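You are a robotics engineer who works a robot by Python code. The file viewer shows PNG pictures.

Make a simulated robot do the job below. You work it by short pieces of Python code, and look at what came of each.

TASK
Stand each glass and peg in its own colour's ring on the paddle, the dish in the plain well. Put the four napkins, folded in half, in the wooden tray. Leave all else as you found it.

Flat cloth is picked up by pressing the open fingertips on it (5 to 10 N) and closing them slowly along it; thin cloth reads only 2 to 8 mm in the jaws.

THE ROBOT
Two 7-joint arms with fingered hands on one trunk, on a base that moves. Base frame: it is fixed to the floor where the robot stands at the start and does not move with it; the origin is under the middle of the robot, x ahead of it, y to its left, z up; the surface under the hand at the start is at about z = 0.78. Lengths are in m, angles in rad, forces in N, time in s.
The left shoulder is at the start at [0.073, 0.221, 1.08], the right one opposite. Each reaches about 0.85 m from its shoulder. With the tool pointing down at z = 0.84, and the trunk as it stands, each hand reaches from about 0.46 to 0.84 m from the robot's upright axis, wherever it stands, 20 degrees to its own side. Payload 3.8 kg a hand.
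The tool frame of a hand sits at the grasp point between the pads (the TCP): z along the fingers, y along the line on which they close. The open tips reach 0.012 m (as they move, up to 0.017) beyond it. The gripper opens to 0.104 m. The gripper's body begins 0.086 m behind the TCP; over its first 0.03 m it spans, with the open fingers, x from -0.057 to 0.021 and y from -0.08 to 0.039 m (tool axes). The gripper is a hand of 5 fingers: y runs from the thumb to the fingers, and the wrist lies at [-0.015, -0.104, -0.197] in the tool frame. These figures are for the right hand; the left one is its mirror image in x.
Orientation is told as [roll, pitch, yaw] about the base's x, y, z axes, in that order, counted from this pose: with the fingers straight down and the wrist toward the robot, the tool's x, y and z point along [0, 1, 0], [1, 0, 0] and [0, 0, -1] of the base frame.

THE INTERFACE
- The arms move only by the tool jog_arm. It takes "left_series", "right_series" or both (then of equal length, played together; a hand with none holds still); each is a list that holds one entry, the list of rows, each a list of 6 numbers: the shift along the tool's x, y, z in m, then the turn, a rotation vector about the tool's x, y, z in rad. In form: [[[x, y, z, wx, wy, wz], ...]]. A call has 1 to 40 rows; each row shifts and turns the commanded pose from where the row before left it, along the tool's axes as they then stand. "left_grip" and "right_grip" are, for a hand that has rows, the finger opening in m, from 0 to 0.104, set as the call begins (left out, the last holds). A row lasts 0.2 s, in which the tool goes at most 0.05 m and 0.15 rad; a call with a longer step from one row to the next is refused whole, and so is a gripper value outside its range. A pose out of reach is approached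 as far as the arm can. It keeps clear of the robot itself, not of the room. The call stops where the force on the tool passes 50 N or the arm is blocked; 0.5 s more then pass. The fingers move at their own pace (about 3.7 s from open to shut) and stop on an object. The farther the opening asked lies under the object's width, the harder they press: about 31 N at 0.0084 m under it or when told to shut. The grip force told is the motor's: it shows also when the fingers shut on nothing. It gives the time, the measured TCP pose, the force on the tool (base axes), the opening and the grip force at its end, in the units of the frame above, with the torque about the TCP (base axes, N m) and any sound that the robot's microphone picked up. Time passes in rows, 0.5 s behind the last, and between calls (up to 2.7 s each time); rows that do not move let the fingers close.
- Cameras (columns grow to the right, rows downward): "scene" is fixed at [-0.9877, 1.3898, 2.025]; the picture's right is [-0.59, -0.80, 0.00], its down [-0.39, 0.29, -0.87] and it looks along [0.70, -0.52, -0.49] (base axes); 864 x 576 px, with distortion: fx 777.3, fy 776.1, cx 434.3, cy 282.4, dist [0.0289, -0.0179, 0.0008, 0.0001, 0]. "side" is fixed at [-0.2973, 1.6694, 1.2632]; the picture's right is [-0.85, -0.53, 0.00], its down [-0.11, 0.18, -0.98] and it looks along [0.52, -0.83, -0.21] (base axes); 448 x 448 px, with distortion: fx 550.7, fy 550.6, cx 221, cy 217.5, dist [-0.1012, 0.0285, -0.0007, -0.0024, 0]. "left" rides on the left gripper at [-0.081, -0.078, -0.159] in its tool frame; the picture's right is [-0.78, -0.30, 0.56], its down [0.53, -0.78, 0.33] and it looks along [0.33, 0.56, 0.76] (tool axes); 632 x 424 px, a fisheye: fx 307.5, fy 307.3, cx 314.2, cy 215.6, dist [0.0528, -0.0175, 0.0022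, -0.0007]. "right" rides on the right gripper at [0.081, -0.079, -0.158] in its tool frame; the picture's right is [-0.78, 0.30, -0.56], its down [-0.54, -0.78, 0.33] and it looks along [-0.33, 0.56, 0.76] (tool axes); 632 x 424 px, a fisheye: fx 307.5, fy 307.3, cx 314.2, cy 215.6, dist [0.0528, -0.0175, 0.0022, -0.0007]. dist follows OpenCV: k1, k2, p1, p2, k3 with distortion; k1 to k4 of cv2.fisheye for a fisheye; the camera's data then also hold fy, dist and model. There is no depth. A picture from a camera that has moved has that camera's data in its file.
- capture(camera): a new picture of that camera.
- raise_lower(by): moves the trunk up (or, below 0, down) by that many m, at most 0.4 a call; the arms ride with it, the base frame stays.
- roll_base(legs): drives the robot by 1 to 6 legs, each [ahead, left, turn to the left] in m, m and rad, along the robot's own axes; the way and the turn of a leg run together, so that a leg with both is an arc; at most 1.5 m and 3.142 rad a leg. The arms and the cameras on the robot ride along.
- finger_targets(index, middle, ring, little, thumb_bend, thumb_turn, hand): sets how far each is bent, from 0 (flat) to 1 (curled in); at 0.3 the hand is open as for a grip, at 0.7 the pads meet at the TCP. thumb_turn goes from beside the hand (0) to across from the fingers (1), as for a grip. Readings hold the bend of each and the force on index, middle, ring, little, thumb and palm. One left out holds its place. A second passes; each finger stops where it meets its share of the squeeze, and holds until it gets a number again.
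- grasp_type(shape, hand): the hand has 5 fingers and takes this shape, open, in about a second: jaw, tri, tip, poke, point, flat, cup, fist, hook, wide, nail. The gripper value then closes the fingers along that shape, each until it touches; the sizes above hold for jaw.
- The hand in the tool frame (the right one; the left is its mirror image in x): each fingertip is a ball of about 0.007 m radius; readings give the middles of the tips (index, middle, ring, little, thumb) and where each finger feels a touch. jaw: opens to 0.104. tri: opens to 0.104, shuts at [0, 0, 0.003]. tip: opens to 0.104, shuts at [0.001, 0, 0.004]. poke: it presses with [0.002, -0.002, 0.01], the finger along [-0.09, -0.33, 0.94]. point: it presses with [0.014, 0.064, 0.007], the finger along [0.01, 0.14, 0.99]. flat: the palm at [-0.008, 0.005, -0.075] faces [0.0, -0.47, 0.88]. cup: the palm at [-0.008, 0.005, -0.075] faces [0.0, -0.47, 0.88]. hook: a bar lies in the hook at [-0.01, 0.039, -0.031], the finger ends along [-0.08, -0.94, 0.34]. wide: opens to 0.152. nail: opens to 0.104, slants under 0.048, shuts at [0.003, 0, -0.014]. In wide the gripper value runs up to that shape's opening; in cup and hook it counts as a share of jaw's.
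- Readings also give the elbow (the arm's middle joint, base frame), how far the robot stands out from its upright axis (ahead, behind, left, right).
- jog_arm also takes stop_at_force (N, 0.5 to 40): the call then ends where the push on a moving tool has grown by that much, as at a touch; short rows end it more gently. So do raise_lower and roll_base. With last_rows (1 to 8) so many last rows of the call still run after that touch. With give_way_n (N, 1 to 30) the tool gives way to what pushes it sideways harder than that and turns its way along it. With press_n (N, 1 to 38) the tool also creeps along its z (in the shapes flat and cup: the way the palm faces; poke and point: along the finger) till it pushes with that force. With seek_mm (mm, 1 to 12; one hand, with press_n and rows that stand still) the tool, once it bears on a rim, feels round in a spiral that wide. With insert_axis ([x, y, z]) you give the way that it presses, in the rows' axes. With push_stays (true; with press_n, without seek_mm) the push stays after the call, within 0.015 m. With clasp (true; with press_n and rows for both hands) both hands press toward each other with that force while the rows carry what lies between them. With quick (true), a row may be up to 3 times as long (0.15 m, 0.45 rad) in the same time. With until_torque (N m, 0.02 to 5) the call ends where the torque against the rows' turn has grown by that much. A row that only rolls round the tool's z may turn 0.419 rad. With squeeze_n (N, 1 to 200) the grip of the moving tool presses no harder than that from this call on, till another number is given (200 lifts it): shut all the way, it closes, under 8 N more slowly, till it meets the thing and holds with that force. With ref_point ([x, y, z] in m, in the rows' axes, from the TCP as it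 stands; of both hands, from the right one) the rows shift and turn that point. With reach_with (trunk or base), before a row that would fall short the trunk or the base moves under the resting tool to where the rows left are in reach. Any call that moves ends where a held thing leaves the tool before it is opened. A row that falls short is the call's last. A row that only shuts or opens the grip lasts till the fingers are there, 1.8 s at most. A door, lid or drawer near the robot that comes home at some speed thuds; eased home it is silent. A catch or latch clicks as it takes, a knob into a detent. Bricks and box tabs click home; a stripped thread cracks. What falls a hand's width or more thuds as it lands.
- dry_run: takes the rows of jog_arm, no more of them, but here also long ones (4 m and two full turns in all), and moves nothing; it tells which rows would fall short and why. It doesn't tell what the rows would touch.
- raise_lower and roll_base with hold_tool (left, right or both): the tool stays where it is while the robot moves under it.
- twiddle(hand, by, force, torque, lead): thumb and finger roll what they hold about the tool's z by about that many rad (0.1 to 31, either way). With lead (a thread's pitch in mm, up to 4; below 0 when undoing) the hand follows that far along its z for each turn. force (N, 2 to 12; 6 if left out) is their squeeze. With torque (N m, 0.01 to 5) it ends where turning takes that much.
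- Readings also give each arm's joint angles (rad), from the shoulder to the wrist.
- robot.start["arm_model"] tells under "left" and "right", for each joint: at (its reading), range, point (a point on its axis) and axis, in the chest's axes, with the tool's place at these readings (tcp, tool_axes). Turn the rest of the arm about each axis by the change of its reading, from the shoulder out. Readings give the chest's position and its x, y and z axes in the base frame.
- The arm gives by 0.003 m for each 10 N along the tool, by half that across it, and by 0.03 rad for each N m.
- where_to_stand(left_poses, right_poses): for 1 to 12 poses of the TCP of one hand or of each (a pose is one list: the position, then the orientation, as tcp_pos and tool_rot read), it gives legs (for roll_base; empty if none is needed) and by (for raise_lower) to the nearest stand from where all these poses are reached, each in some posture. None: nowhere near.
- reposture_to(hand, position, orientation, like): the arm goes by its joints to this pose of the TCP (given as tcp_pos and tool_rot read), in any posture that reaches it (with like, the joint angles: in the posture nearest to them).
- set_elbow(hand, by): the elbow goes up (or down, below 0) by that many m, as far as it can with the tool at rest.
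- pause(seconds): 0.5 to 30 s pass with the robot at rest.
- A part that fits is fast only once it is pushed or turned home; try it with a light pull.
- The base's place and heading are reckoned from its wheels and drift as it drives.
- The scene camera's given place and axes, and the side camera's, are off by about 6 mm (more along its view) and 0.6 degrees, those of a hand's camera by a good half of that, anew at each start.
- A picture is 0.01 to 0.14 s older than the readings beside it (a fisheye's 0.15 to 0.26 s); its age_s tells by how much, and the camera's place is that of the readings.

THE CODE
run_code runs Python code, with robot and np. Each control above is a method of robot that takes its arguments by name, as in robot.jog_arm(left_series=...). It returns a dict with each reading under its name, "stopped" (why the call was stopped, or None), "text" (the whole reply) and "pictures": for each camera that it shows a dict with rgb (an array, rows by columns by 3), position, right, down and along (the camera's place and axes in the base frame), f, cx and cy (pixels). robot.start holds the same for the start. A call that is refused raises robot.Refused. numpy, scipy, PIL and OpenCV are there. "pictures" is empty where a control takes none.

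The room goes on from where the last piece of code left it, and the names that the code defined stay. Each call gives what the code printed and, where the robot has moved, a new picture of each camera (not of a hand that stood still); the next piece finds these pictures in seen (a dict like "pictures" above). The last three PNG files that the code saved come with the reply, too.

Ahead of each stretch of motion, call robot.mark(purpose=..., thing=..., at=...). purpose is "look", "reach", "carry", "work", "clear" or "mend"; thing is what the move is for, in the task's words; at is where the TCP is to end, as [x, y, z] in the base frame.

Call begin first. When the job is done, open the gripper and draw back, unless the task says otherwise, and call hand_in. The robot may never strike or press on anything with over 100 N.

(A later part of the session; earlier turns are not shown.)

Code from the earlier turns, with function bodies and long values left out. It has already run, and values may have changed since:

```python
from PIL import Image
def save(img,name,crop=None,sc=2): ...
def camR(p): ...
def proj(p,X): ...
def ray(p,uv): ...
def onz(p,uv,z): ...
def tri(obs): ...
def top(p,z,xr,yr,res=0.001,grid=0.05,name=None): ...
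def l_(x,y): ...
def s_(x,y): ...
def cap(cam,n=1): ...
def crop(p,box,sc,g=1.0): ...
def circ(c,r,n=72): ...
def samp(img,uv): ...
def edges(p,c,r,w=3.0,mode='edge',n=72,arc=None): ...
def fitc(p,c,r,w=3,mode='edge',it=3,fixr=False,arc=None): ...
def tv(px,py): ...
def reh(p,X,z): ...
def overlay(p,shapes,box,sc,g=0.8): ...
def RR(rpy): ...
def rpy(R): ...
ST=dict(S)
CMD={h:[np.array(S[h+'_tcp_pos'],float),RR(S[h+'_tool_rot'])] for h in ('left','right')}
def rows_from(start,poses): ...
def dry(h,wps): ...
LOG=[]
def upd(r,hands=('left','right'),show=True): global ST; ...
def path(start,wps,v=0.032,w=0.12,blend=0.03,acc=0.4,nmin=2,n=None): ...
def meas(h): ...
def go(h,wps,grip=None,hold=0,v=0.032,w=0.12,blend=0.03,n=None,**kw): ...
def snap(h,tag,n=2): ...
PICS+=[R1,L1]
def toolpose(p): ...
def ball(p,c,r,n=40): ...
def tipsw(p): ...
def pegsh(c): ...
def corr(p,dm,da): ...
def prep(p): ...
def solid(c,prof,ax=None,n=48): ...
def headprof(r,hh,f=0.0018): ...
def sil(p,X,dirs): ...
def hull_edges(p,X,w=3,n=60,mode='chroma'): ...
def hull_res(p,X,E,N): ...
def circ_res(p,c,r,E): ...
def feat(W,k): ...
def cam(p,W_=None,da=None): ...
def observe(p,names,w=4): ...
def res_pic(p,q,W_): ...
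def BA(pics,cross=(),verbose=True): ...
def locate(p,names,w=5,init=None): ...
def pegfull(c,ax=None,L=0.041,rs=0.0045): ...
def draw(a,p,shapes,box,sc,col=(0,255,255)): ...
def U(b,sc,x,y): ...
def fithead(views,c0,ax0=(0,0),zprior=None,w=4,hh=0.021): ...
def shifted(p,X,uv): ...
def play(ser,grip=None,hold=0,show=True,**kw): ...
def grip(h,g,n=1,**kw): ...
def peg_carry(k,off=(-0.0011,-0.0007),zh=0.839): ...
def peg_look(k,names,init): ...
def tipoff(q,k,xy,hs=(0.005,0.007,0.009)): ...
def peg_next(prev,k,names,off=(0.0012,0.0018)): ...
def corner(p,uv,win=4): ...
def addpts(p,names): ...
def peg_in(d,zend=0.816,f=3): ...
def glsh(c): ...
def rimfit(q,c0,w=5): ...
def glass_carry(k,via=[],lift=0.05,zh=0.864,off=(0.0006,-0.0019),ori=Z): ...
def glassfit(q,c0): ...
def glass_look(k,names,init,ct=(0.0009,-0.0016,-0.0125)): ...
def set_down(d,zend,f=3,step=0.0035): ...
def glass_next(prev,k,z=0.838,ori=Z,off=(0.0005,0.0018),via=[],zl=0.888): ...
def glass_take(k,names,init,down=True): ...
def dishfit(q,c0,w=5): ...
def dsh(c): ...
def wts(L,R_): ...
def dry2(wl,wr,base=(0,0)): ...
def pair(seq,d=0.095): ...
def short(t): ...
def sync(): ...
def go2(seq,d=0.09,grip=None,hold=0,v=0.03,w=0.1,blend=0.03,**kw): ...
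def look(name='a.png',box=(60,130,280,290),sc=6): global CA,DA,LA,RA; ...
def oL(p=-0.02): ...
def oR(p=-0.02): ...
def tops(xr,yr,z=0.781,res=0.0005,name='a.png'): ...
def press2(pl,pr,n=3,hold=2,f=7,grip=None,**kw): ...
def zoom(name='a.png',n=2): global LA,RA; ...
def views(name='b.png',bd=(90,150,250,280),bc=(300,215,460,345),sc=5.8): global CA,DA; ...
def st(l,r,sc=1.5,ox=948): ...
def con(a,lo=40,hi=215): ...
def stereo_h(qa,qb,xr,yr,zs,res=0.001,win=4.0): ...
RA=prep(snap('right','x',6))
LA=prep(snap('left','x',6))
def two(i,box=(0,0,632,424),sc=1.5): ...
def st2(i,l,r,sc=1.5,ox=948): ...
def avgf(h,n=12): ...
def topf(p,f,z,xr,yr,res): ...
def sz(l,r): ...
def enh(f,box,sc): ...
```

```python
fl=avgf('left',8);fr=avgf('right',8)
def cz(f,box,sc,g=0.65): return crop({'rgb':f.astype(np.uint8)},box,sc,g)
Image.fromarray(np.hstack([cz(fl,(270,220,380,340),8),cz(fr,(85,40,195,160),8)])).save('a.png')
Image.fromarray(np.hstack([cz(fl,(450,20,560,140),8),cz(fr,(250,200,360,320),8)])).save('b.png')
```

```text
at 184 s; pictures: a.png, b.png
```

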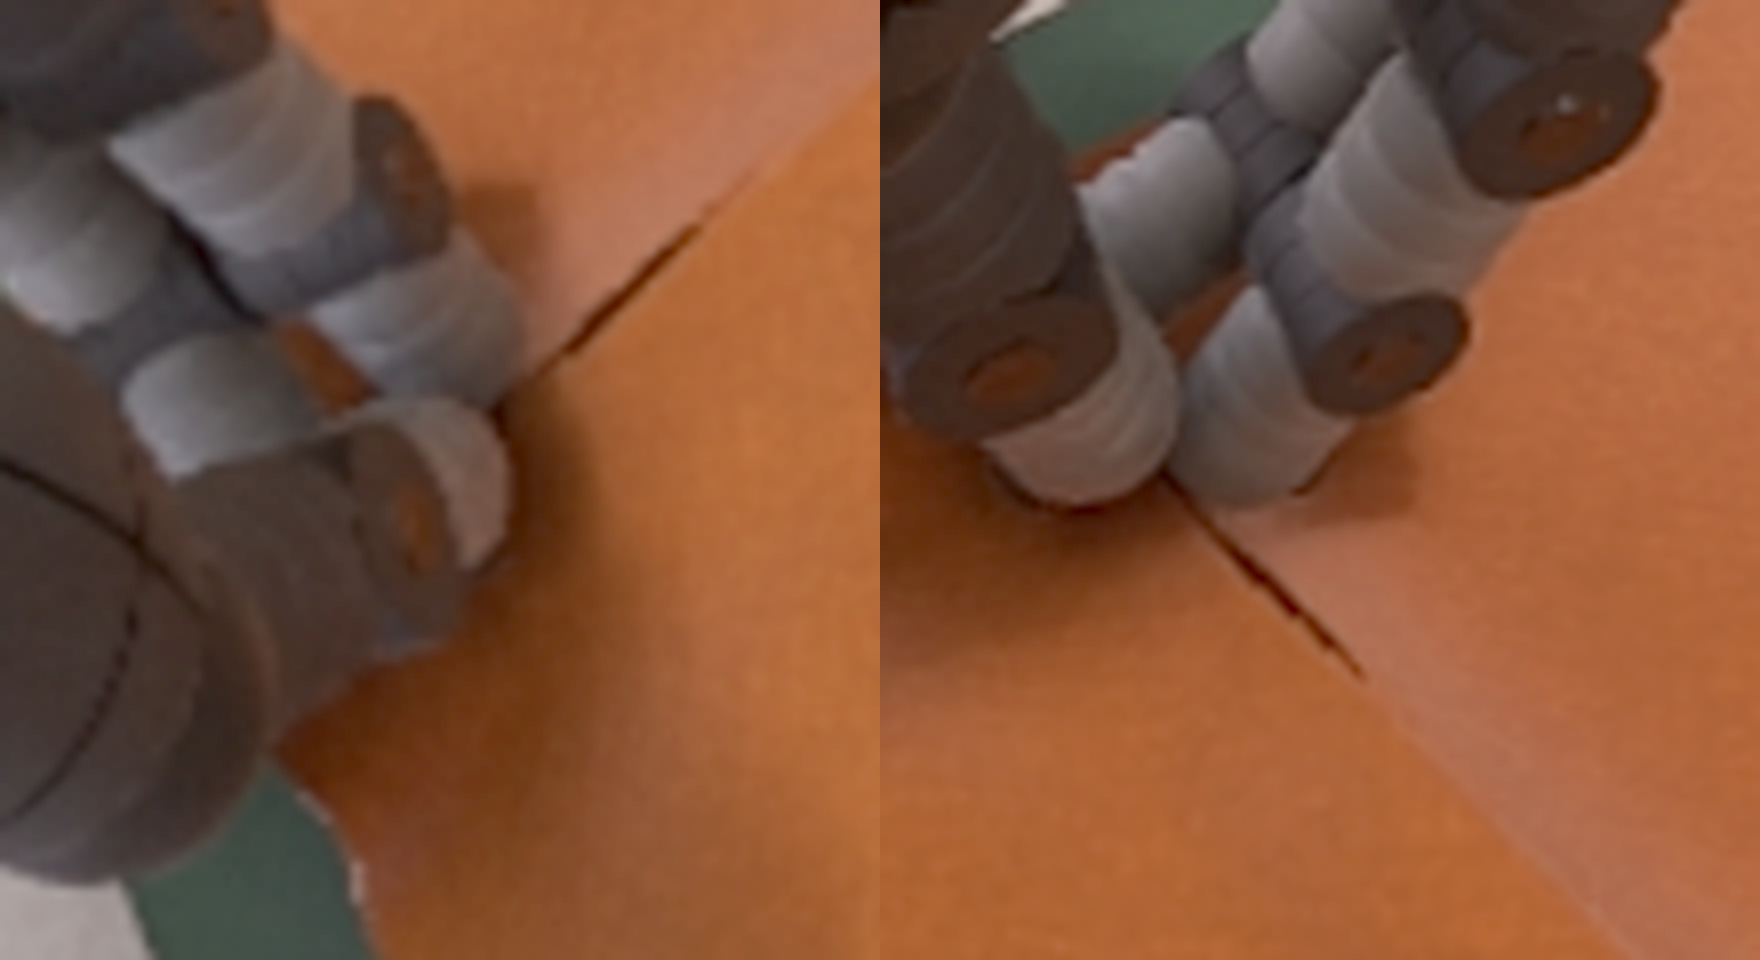

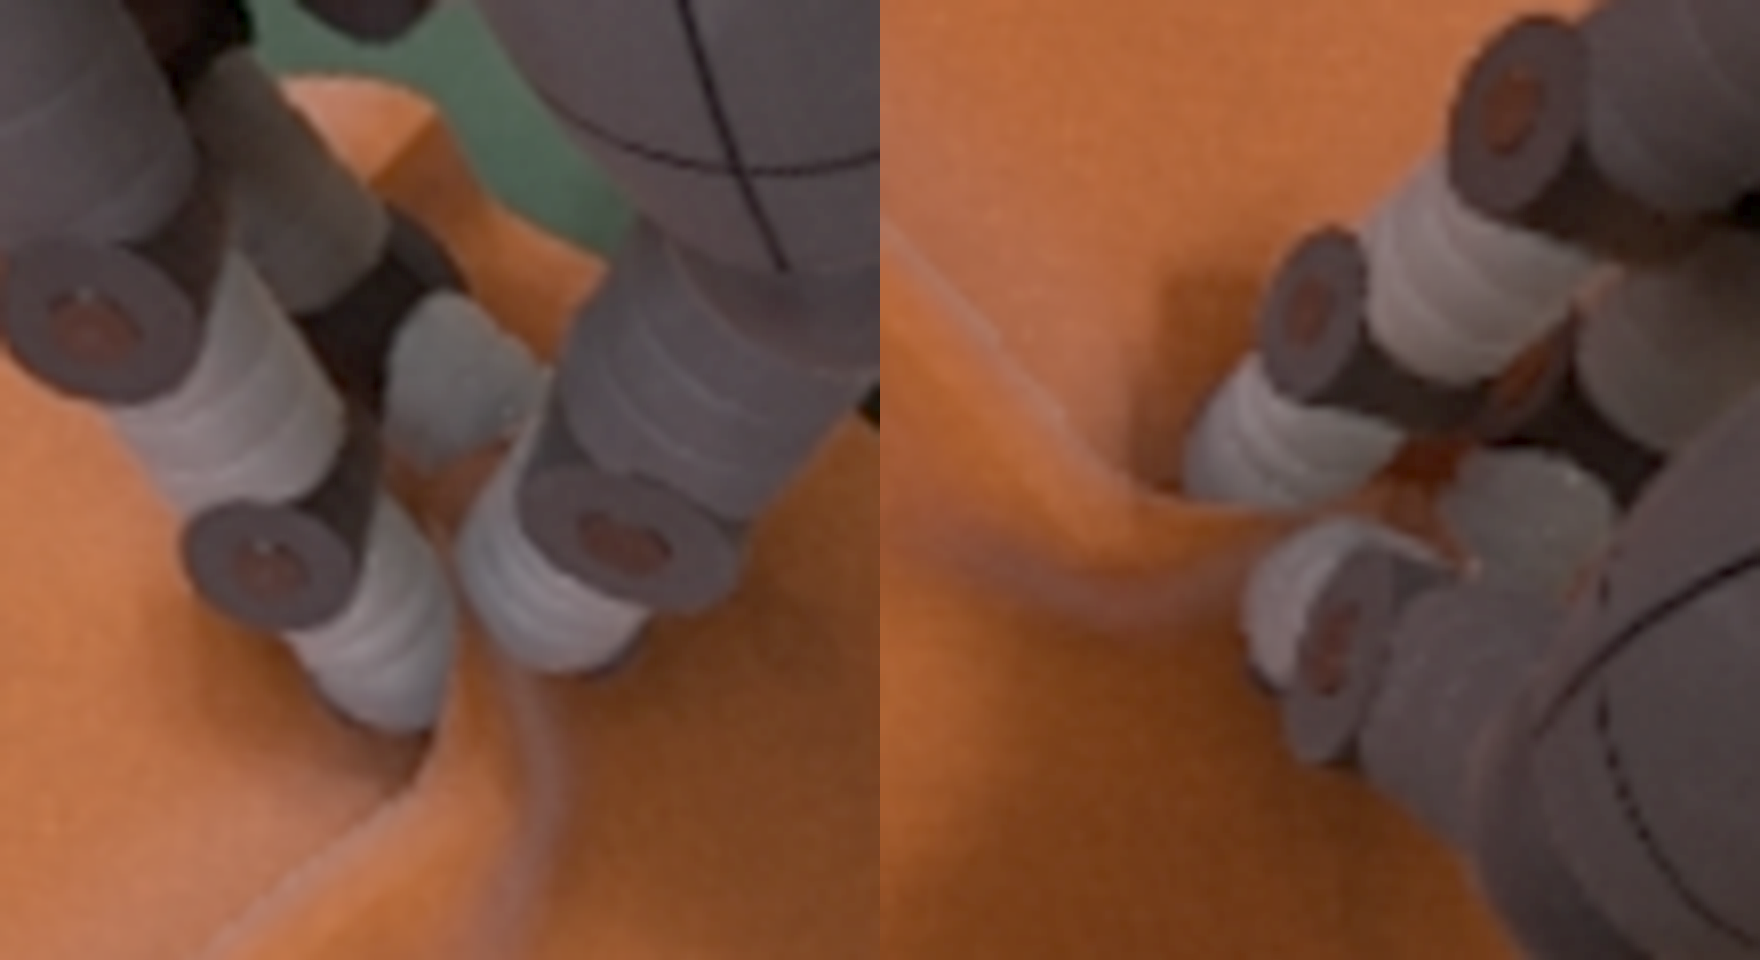

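```python
ims=[]
for i in (52,56,60,62,64):
    ims.append(top(cam(prep(PICS[i+1])),0.781,(0.64,0.94),(0.18,0.47),0.0008))
Image.fromarray(np.hstack(ims)).save('a.png')
for e in LOG[-16:]:
    print(e.get('t'),[ (np.round(e[h+'_tcp_pos'],4).tolist(),e[h+'_tool_rot'][1],e[h+'_force'],e[h+'_torque'][:2],e[h+'_grip_width']) for h in ('left','right') if h+'_tcp_pos' in e])
```

```text
142.5 [([0.7909, 0.4135, 0.8177], -0.018, [-0.2, -0.5, 0.0], [0.09, -0.03], 0.0009), ([0.7872, 0.2349, 0.8213], -0.021, [0.2, 0.6, -0.3], [-0.07, 0.0], 0.0)]
145.4 [([0.7816, 0.4141, 0.815], -0.021, [-0.1, -0.5, 0.2], [0.08, -0.01], 0.0739), ([0.7906, 0.2354, 0.8153], -0.023, [-0.2, 0.6, -0.1], [-0.08, -0.03], 0.0745)]
146.7 [([0.7797, 0.4135, 0.7962], -0.021, [-0.2, -0.7, -0.1], [0.09, -0.05], 0.0739), ([0.7901, 0.2369, 0.798], -0.023, [0.3, 0.5, 0.0], [-0.07, 0.03], 0.0745)]
147.9 [([0.7795, 0.4127, 0.7924], -0.021, [0.4, -0.2, 6.6], [0.15, 0.1], 0.0737), ([0.7896, 0.2359, 0.7943], -0.019, [1.2, 1.4, 6.3], [-0.15, 0.28], 0.0742)]
149.8 [([0.7808, 0.4127, 0.7919], -0.021, [2.1, -0.1, 5.1], [-0.01, -0.14], 0.02), ([0.7918, 0.2359, 0.7932], -0.017, [3.2, 1.3, 6.4], [-0.02, -0.09], 0.0217)]
152.6 [([0.7793, 0.4124, 0.7948], -0.019, [-0.3, -3.0, 5.2], [0.05, 0.02], 0.0), ([0.7897, 0.2381, 0.7954], -0.014, [0.3, 3.4, 3.1], [0.02, -0.02], 0.0)]
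156.1 [([0.7851, 0.411, 0.9227], -0.014, [-0.1, -0.6, -0.1], [0.05, -0.03], 0.0), ([0.785, 0.2387, 0.9233], -0.016, [0.4, 1.1, 0.0], [-0.11, 0.05], 0.0)]
161.7 [([0.9025, 0.0985, 0.8924], -0.394, [-0.1, -1.0, 0.0], [0.06, -0.01], 0.0), ([0.9031, -0.0743, 0.8935], -0.401, [0.1, 1.0, 0.0], [-0.08, 0.01], 0.0)]
165.0 [([0.7975, 0.1003, 0.8037], -0.363, [0.2, -1.0, 1.4], [0.06, 0.0], 0.0), ([0.7981, -0.072, 0.8047], -0.361, [0.7, 1.0, 1.2], [-0.03, 0.03], 0.0)]
168.1 [([0.7952, 0.1, 0.8078], -0.361, [-0.5, -0.4, 0.0], [0.04, -0.06], 0.0302), ([0.7962, -0.0722, 0.8096], -0.361, [0.0, 0.3, 3.8], [-0.08, 0.11], 0.0313)]
170.5 [([0.7993, 0.0999, 0.8831], -0.017, [0.2, -0.5, 0.1], [0.08, 0.04], 0.0296), ([0.7999, -0.0717, 0.8839], -0.021, [0.3, 0.5, -0.5], [-0.06, 0.0], 0.0302)]
174.6 [([0.4949, 0.42, 0.8737], -0.014, [0.2, -0.4, 0.3], [0.05, 0.04], 0.0734), ([0.4954, 0.2484, 0.8735], -0.016, [-0.3, 0.7, 0.2], [-0.09, -0.02], 0.0728)]
176.7 [([0.4945, 0.4189, 0.796], -0.014, [-0.4, -0.7, -0.1], [0.09, -0.07], 0.0734), ([0.492, 0.2477, 0.7954], -0.016, [0.6, 0.8, -0.2], [-0.11, 0.07], 0.0728)]
178.2 [([0.4943, 0.4186, 0.793], -0.016, [-0.1, 0.1, 6.0], [0.13, 0.03], 0.0734), ([0.4915, 0.2471, 0.7933], -0.016, [-0.2, 0.1, 5.4], [-0.16, 0.12], 0.0713)]
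180.9 [([0.4952, 0.4186, 0.7927], -0.017, [1.7, 0.0, 6.2], [0.05, -0.07], 0.0194), ([0.4928, 0.2469, 0.7932], -0.019, [2.4, 0.3, 6.1], [-0.01, -0.01], 0.0171)]
183.2 [([0.4938, 0.4181, 0.7941], 0.033, [0.0, -3.0, 3.9], [-0.02, -0.05], 0.0006), ([0.4919, 0.248, 0.7942], 0.046, [-0.1, 2.0, 2.3], [-0.03, 0.01], 0.0014)]
at 184 s; pictures: a.png
```

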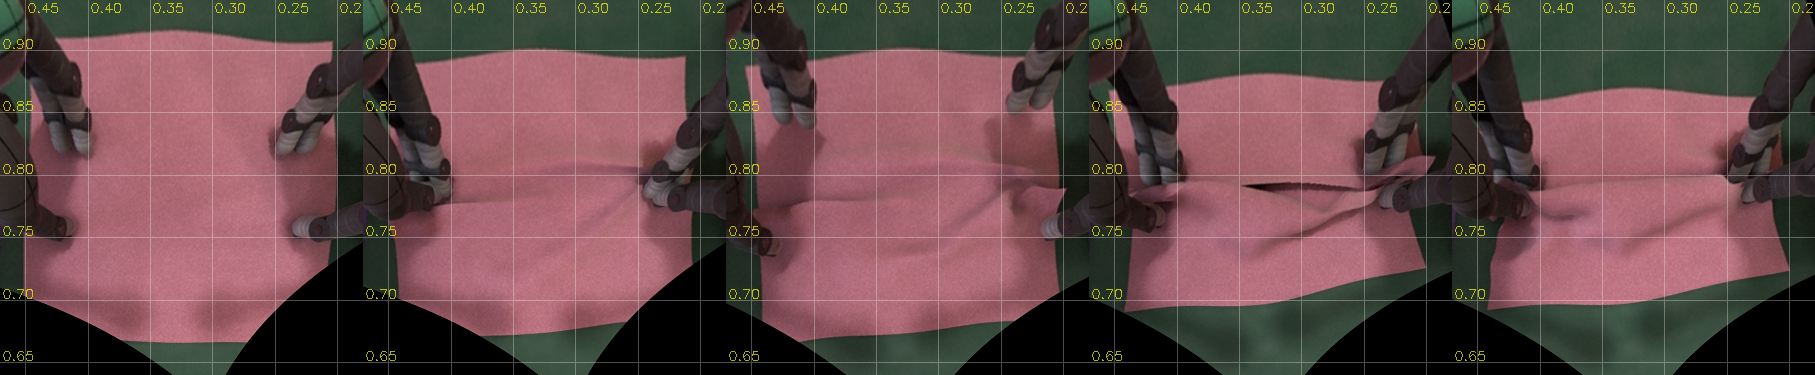

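```python
robot.mark(purpose='mend',thing='orange napkin',at=[0.493,0.333,0.793])
r=press2(oL(-0.008),oR(-0.005),n=2,hold=13,f=5,grip=0.088,push_stays=True)
look()
tops((0.34,0.66),(0.14,0.49),0.781,0.0004,'b.png')
```

```text
left t 187.0 pos [0.4959, 0.4186, 0.793] rot [0.005, -0.018, -0.201] F [2.6, -1.3, 4.7] T [0.07, -0.23, 0.03] w 0.0873 gf 0.1 ff [0.1, 0.0, 0.0, 0.0, 0.1, 0.1]
right t 187.0 pos [0.4924, 0.2474, 0.7933] rot [0.0, -0.01, 0.201] F [0.7, 1.9, 4.6] T [-0.1, -0.13, -0.03] w 0.0803 gf 0.7 ff [0.0, 0.0, 0.1, 0.0, 0.0, 0.0]
   err mm [ 0.7 -0.4  1.5] rot [ 0.003 -0.011 -0.001]
   err mm [0.7 0.4 1.5] rot [ 0.001 -0.005  0.001]
   left tips [[-0.0085, 0.051, 0.0043], [0.008, 0.0504, 0.0043], [0.0011, -0.0506, 0.0033]] touch None
   right tips [[0.009, 0.046, 0.0043], [-0.0094, 0.0481, 0.0031], [-0.0002, -0.0461, 0.0025]] touch None
at 187 s; pictures: scene, right, left, side, a.png, b.png
```

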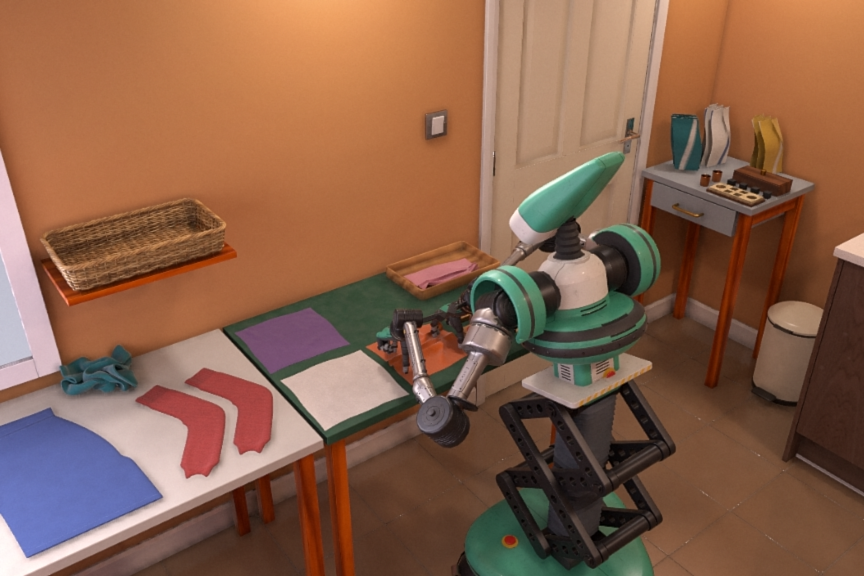

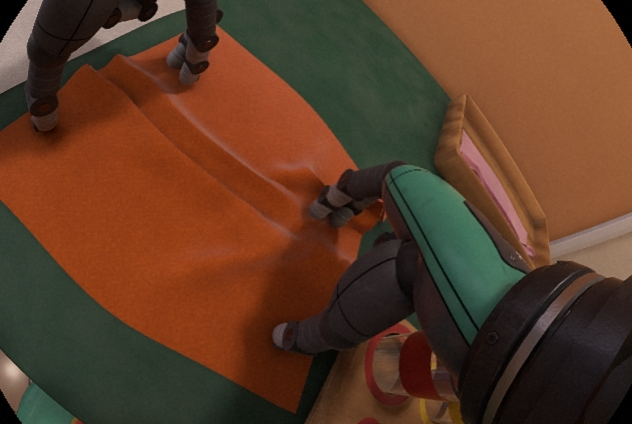

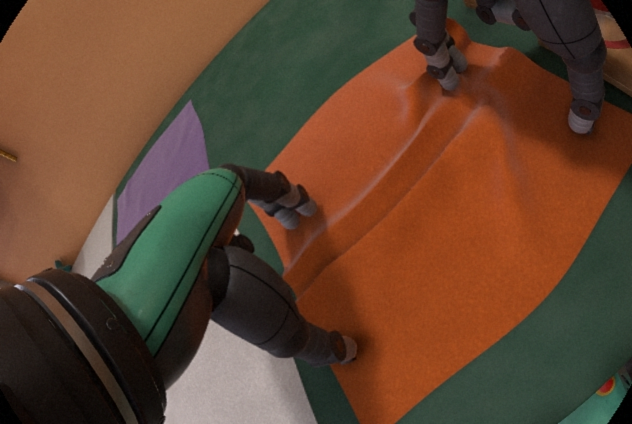

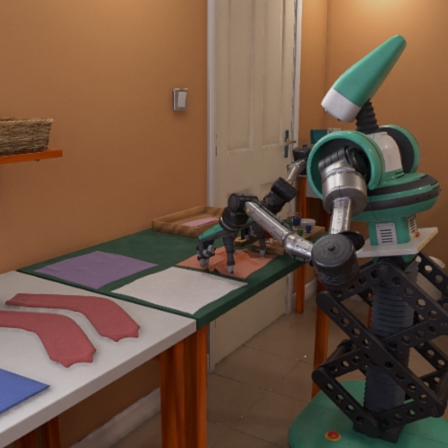

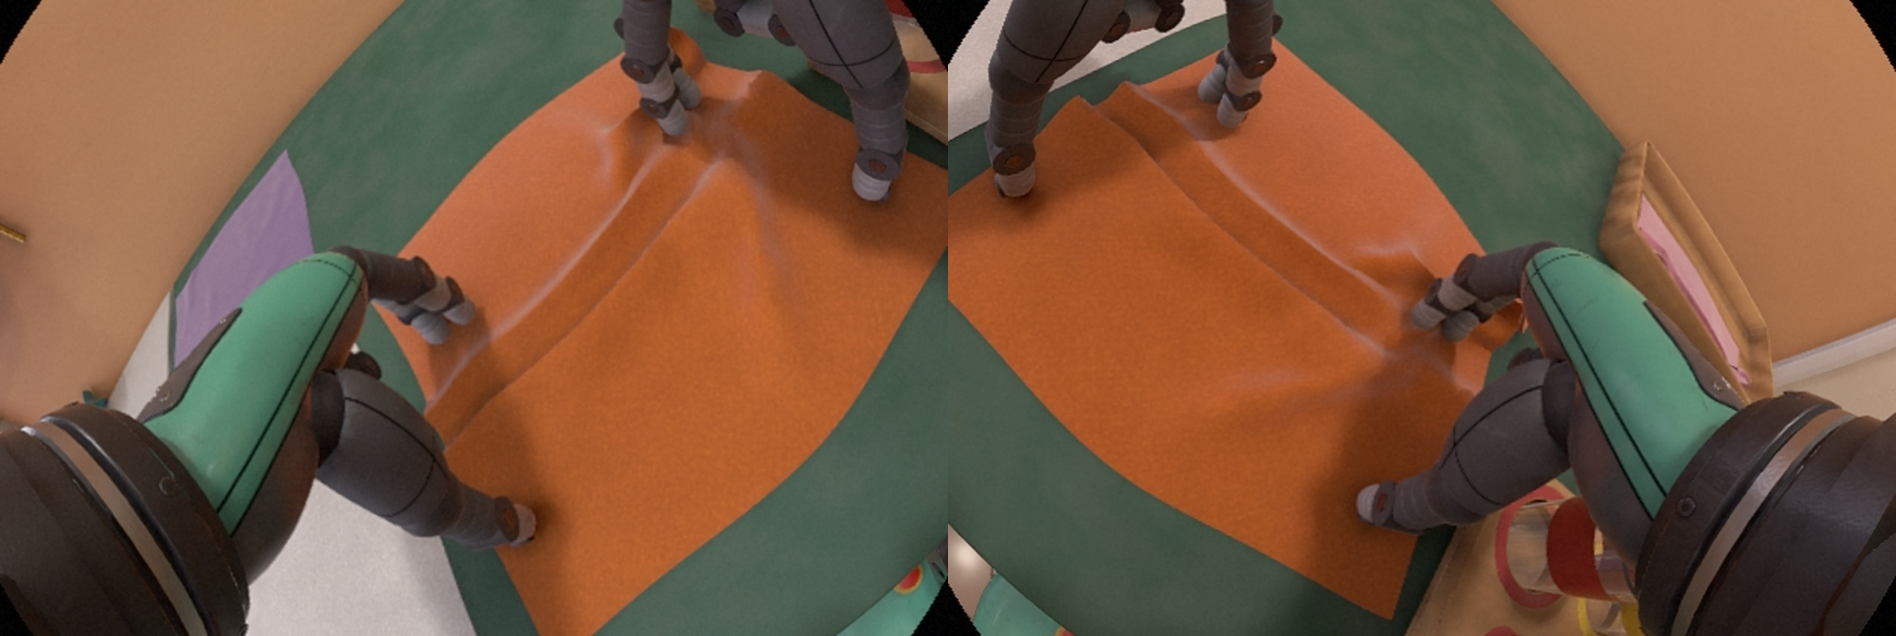

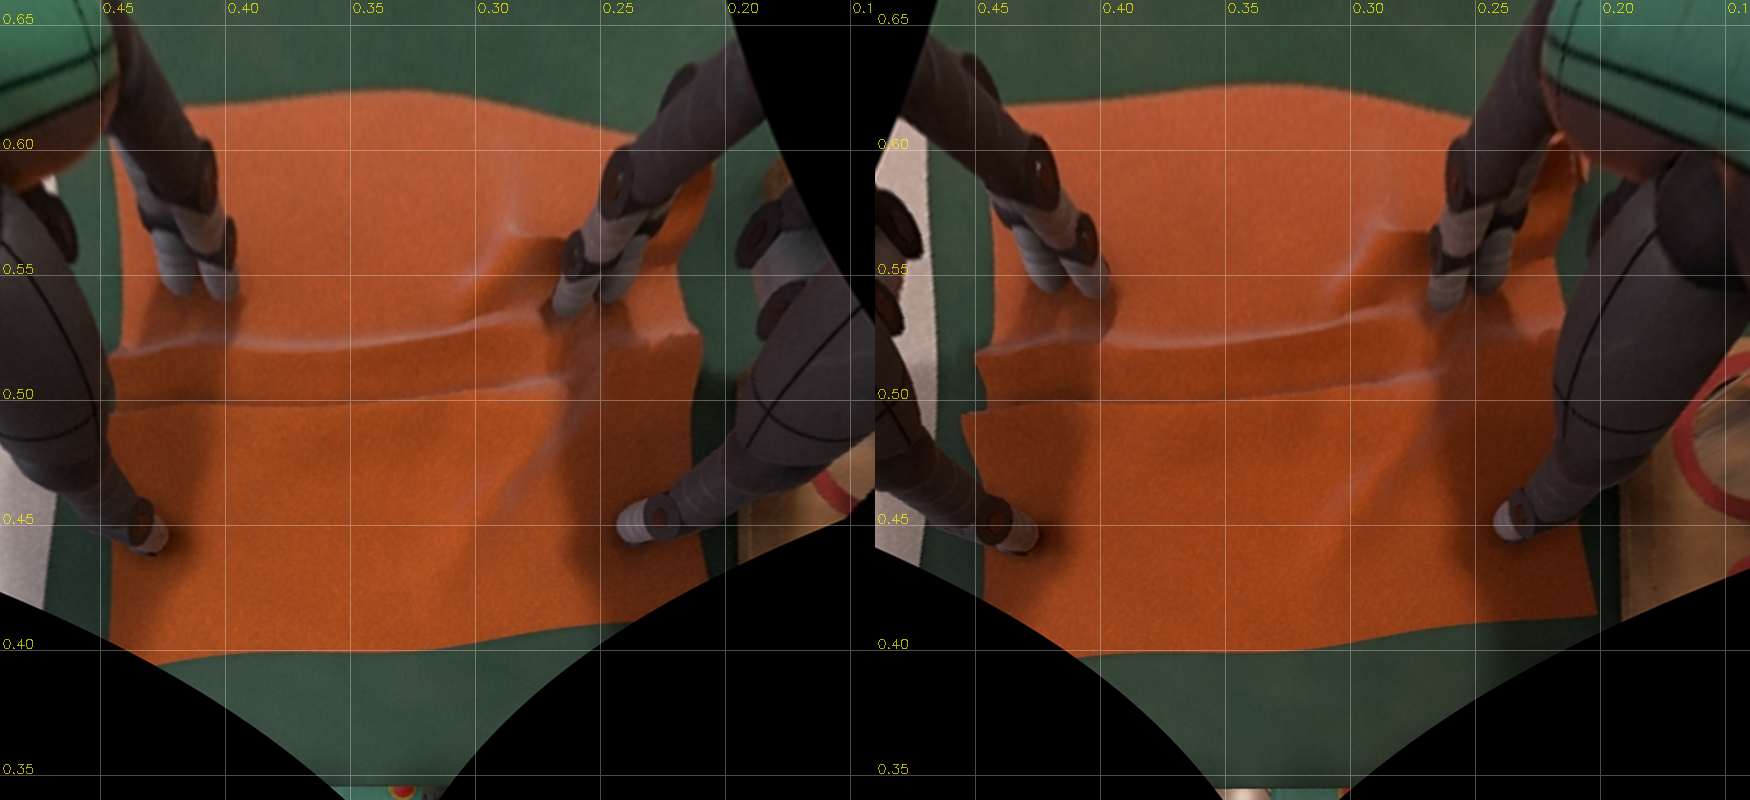

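```python
def about(h,ori,ptool):
    p0,R0_=CMD[h];R1_=RR(ori);return p0+R0_@np.array(ptool)-R1_@np.array(ptool)
ser={}
for h,o,dx in (('left',oL(-0.14),-0.032),('right',oR(-0.14),-0.055)):
    th=np.array(ST[h+'_fingertips'][4]);p1=about(h,o,th)
    a_=path(CMD[h],[(p1,o)],0.02,0.1,n=2)
    b_=path([p1,RR(o)],[(p1+[dx,0,0],o)],0.012,0.1,n=7)
    ser[h]=a_+b_;print(h,len(a_),len(b_),p1)
r=play(ser,None,1,press_n=4,push_stays=True)
look()
tops((0.33,0.65),(0.14,0.49),0.781,0.0004,'b.png')
```

```text
left 3 7 [0.4943 0.4191 0.7981]
right 3 7 [0.4909 0.2469 0.798 ]
left t 188.5 pos [0.4906, 0.4195, 0.7986] rot [0.007, -0.129, -0.202] F [2.8, -0.3, 7.5] T [0.15, 0.27, 0.01] w 0.087 gf 0.0 ff [0.0, 0.0, 0.0, 0.0, 1.3, 0.0]
right t 188.5 pos [0.4813, 0.2471, 0.7999] rot [0.002, -0.138, 0.197] F [5.6, 0.6, 8.7] T [-0.14, 0.34, 0.0] w 0.0873 gf 0.1 ff [0.0, 0.0, 0.0, 0.0, 0.5, 0.0]
   err mm [27.7  0.5  5. ] rot [ 0.009  0.009 -0.001]
   err mm [44.6  0.1  7.4] rot [ 0.002  0.002 -0.003]
   >> left hand out of reach, approached as far as the arm can: row 5 (row 5: joint 4 at its end (1 is at the shoulder); short by 0.002 m and 0.0 rad)
at 190 s; pictures: scene, right, left, side, a.png, b.png
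```

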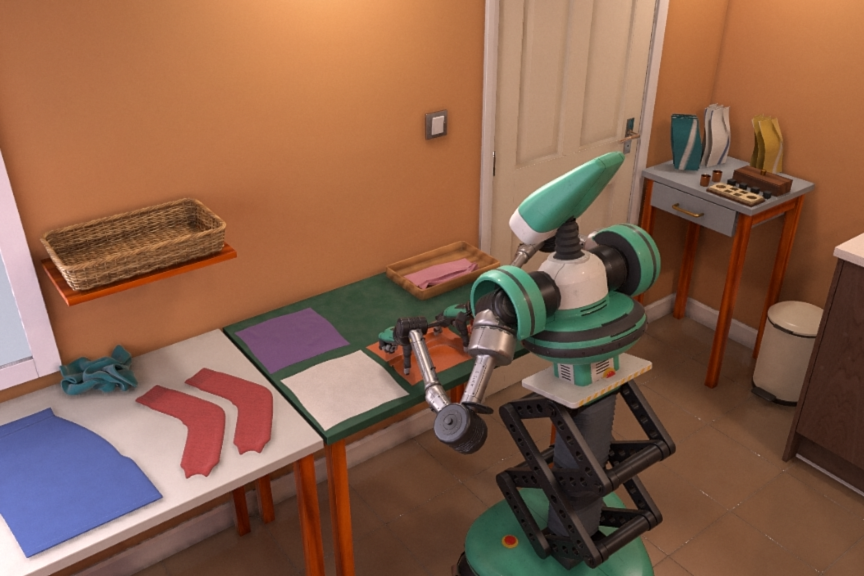

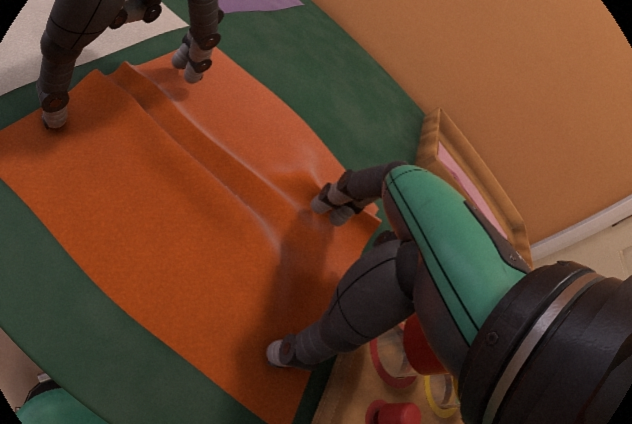

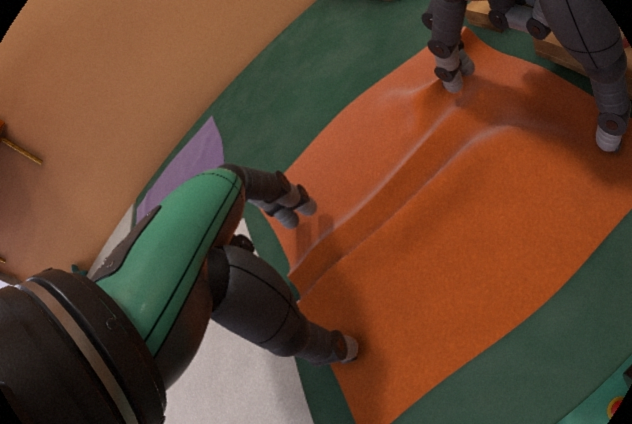

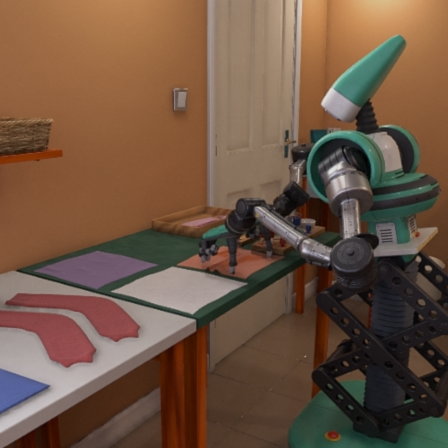

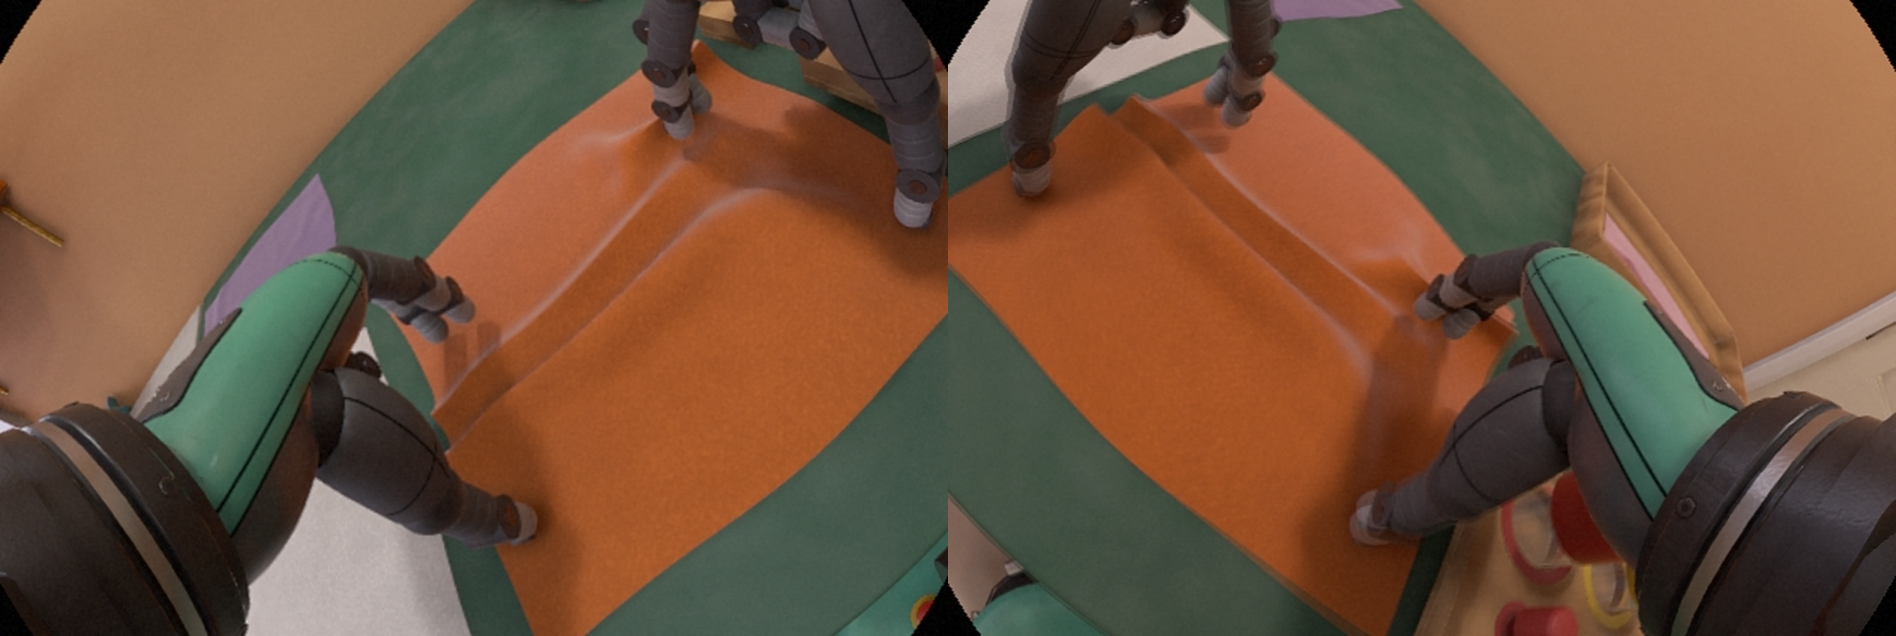

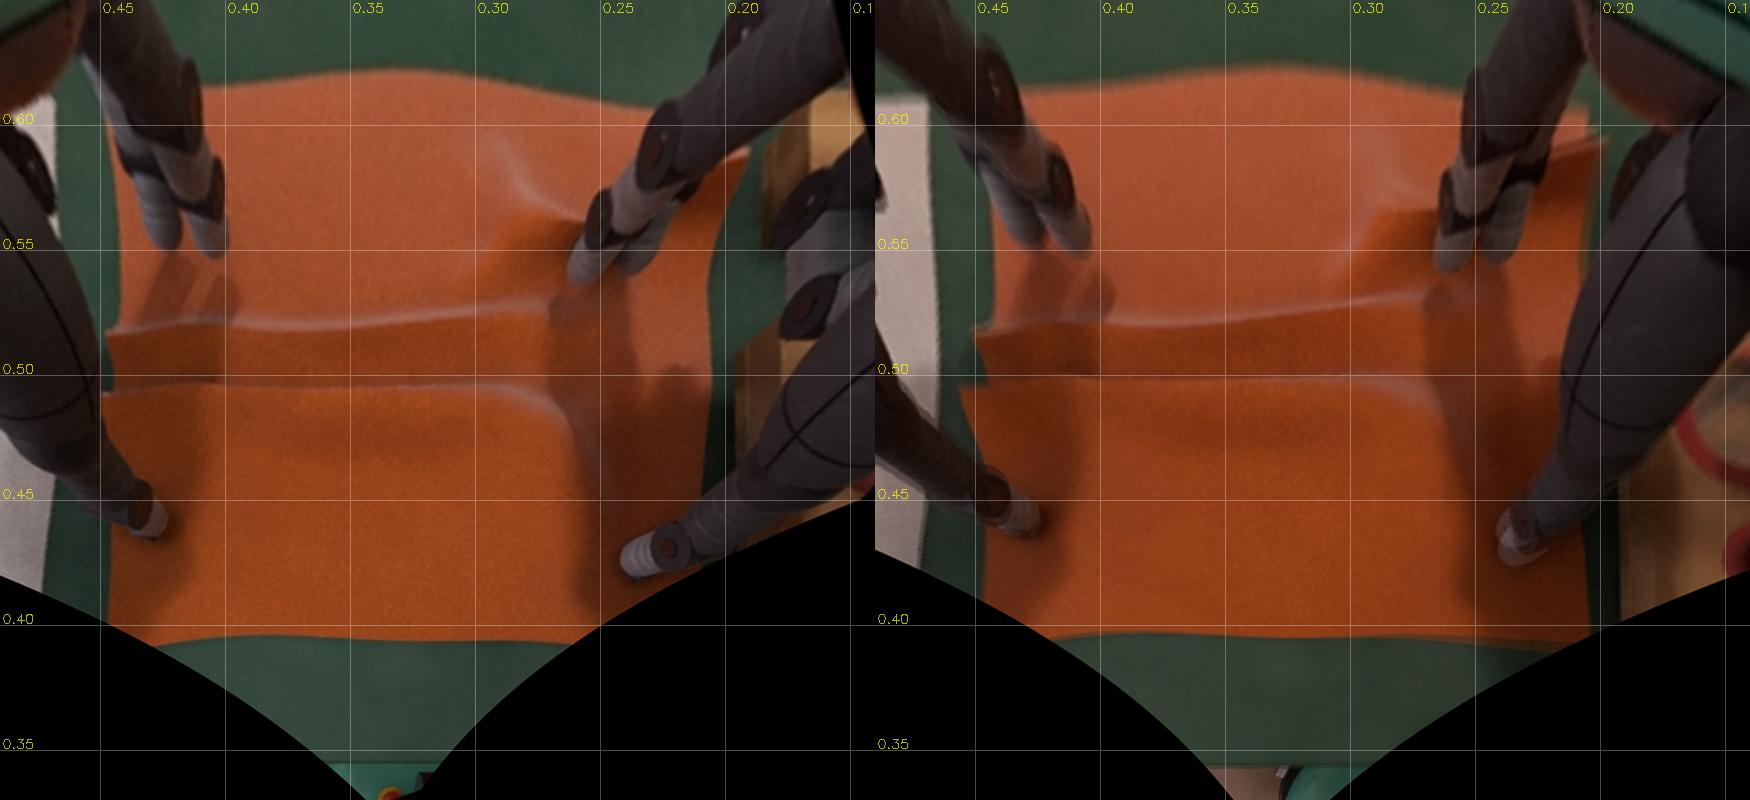

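```python
r=upd(robot.roll_base(legs=[[-0.035,0,0]]));print(r['robot x, y, heading']);sync()
print([l for l in r['text'].split('\n') if not l.startswith(('left_','right_'))])
look()
tops((0.33,0.65),(0.14,0.49),0.781,0.0004,'b.png')
```

```text
left t 191.0 pos [0.4519, 0.4186, 0.797] rot [-0.002, -0.127, -0.203] F [-4.6, -0.3, 6.6] T [0.14, 0.4, 0.09] w 0.0896 gf 0.1 ff [0.0, 0.0, 0.0, 0.0, 0.4, 0.0]
right t 191.0 pos [0.4416, 0.2477, 0.7989] rot [0.004, -0.136, 0.199] F [-1.9, 1.9, 4.6] T [-0.1, 0.25, -0.15] w 0.0876 gf 0.0 ff [0.1, 0.1, 0.1, 0.0, 0.0, 0.0]
[0.0612, 0.1216, -0.007]
['t: 191.0', 'trunk travel left (down, up): [-0.165, 0.291]', 'robot x, y, heading: [0.0612, 0.1216, -0.007]', 'stands out: [0.46, 0.37, 0.5, 0.35]', 'chest position: [0.0935, 0.1205, 1.0887]', 'chest axes: [[0.9757, -0.0048, -0.2191], [0.005, 1.0, 0.0003], [0.2191, -0.0014, 0.9757]]']
at 191 s; pictures: scene, right, left, side, a.png, b.png
```

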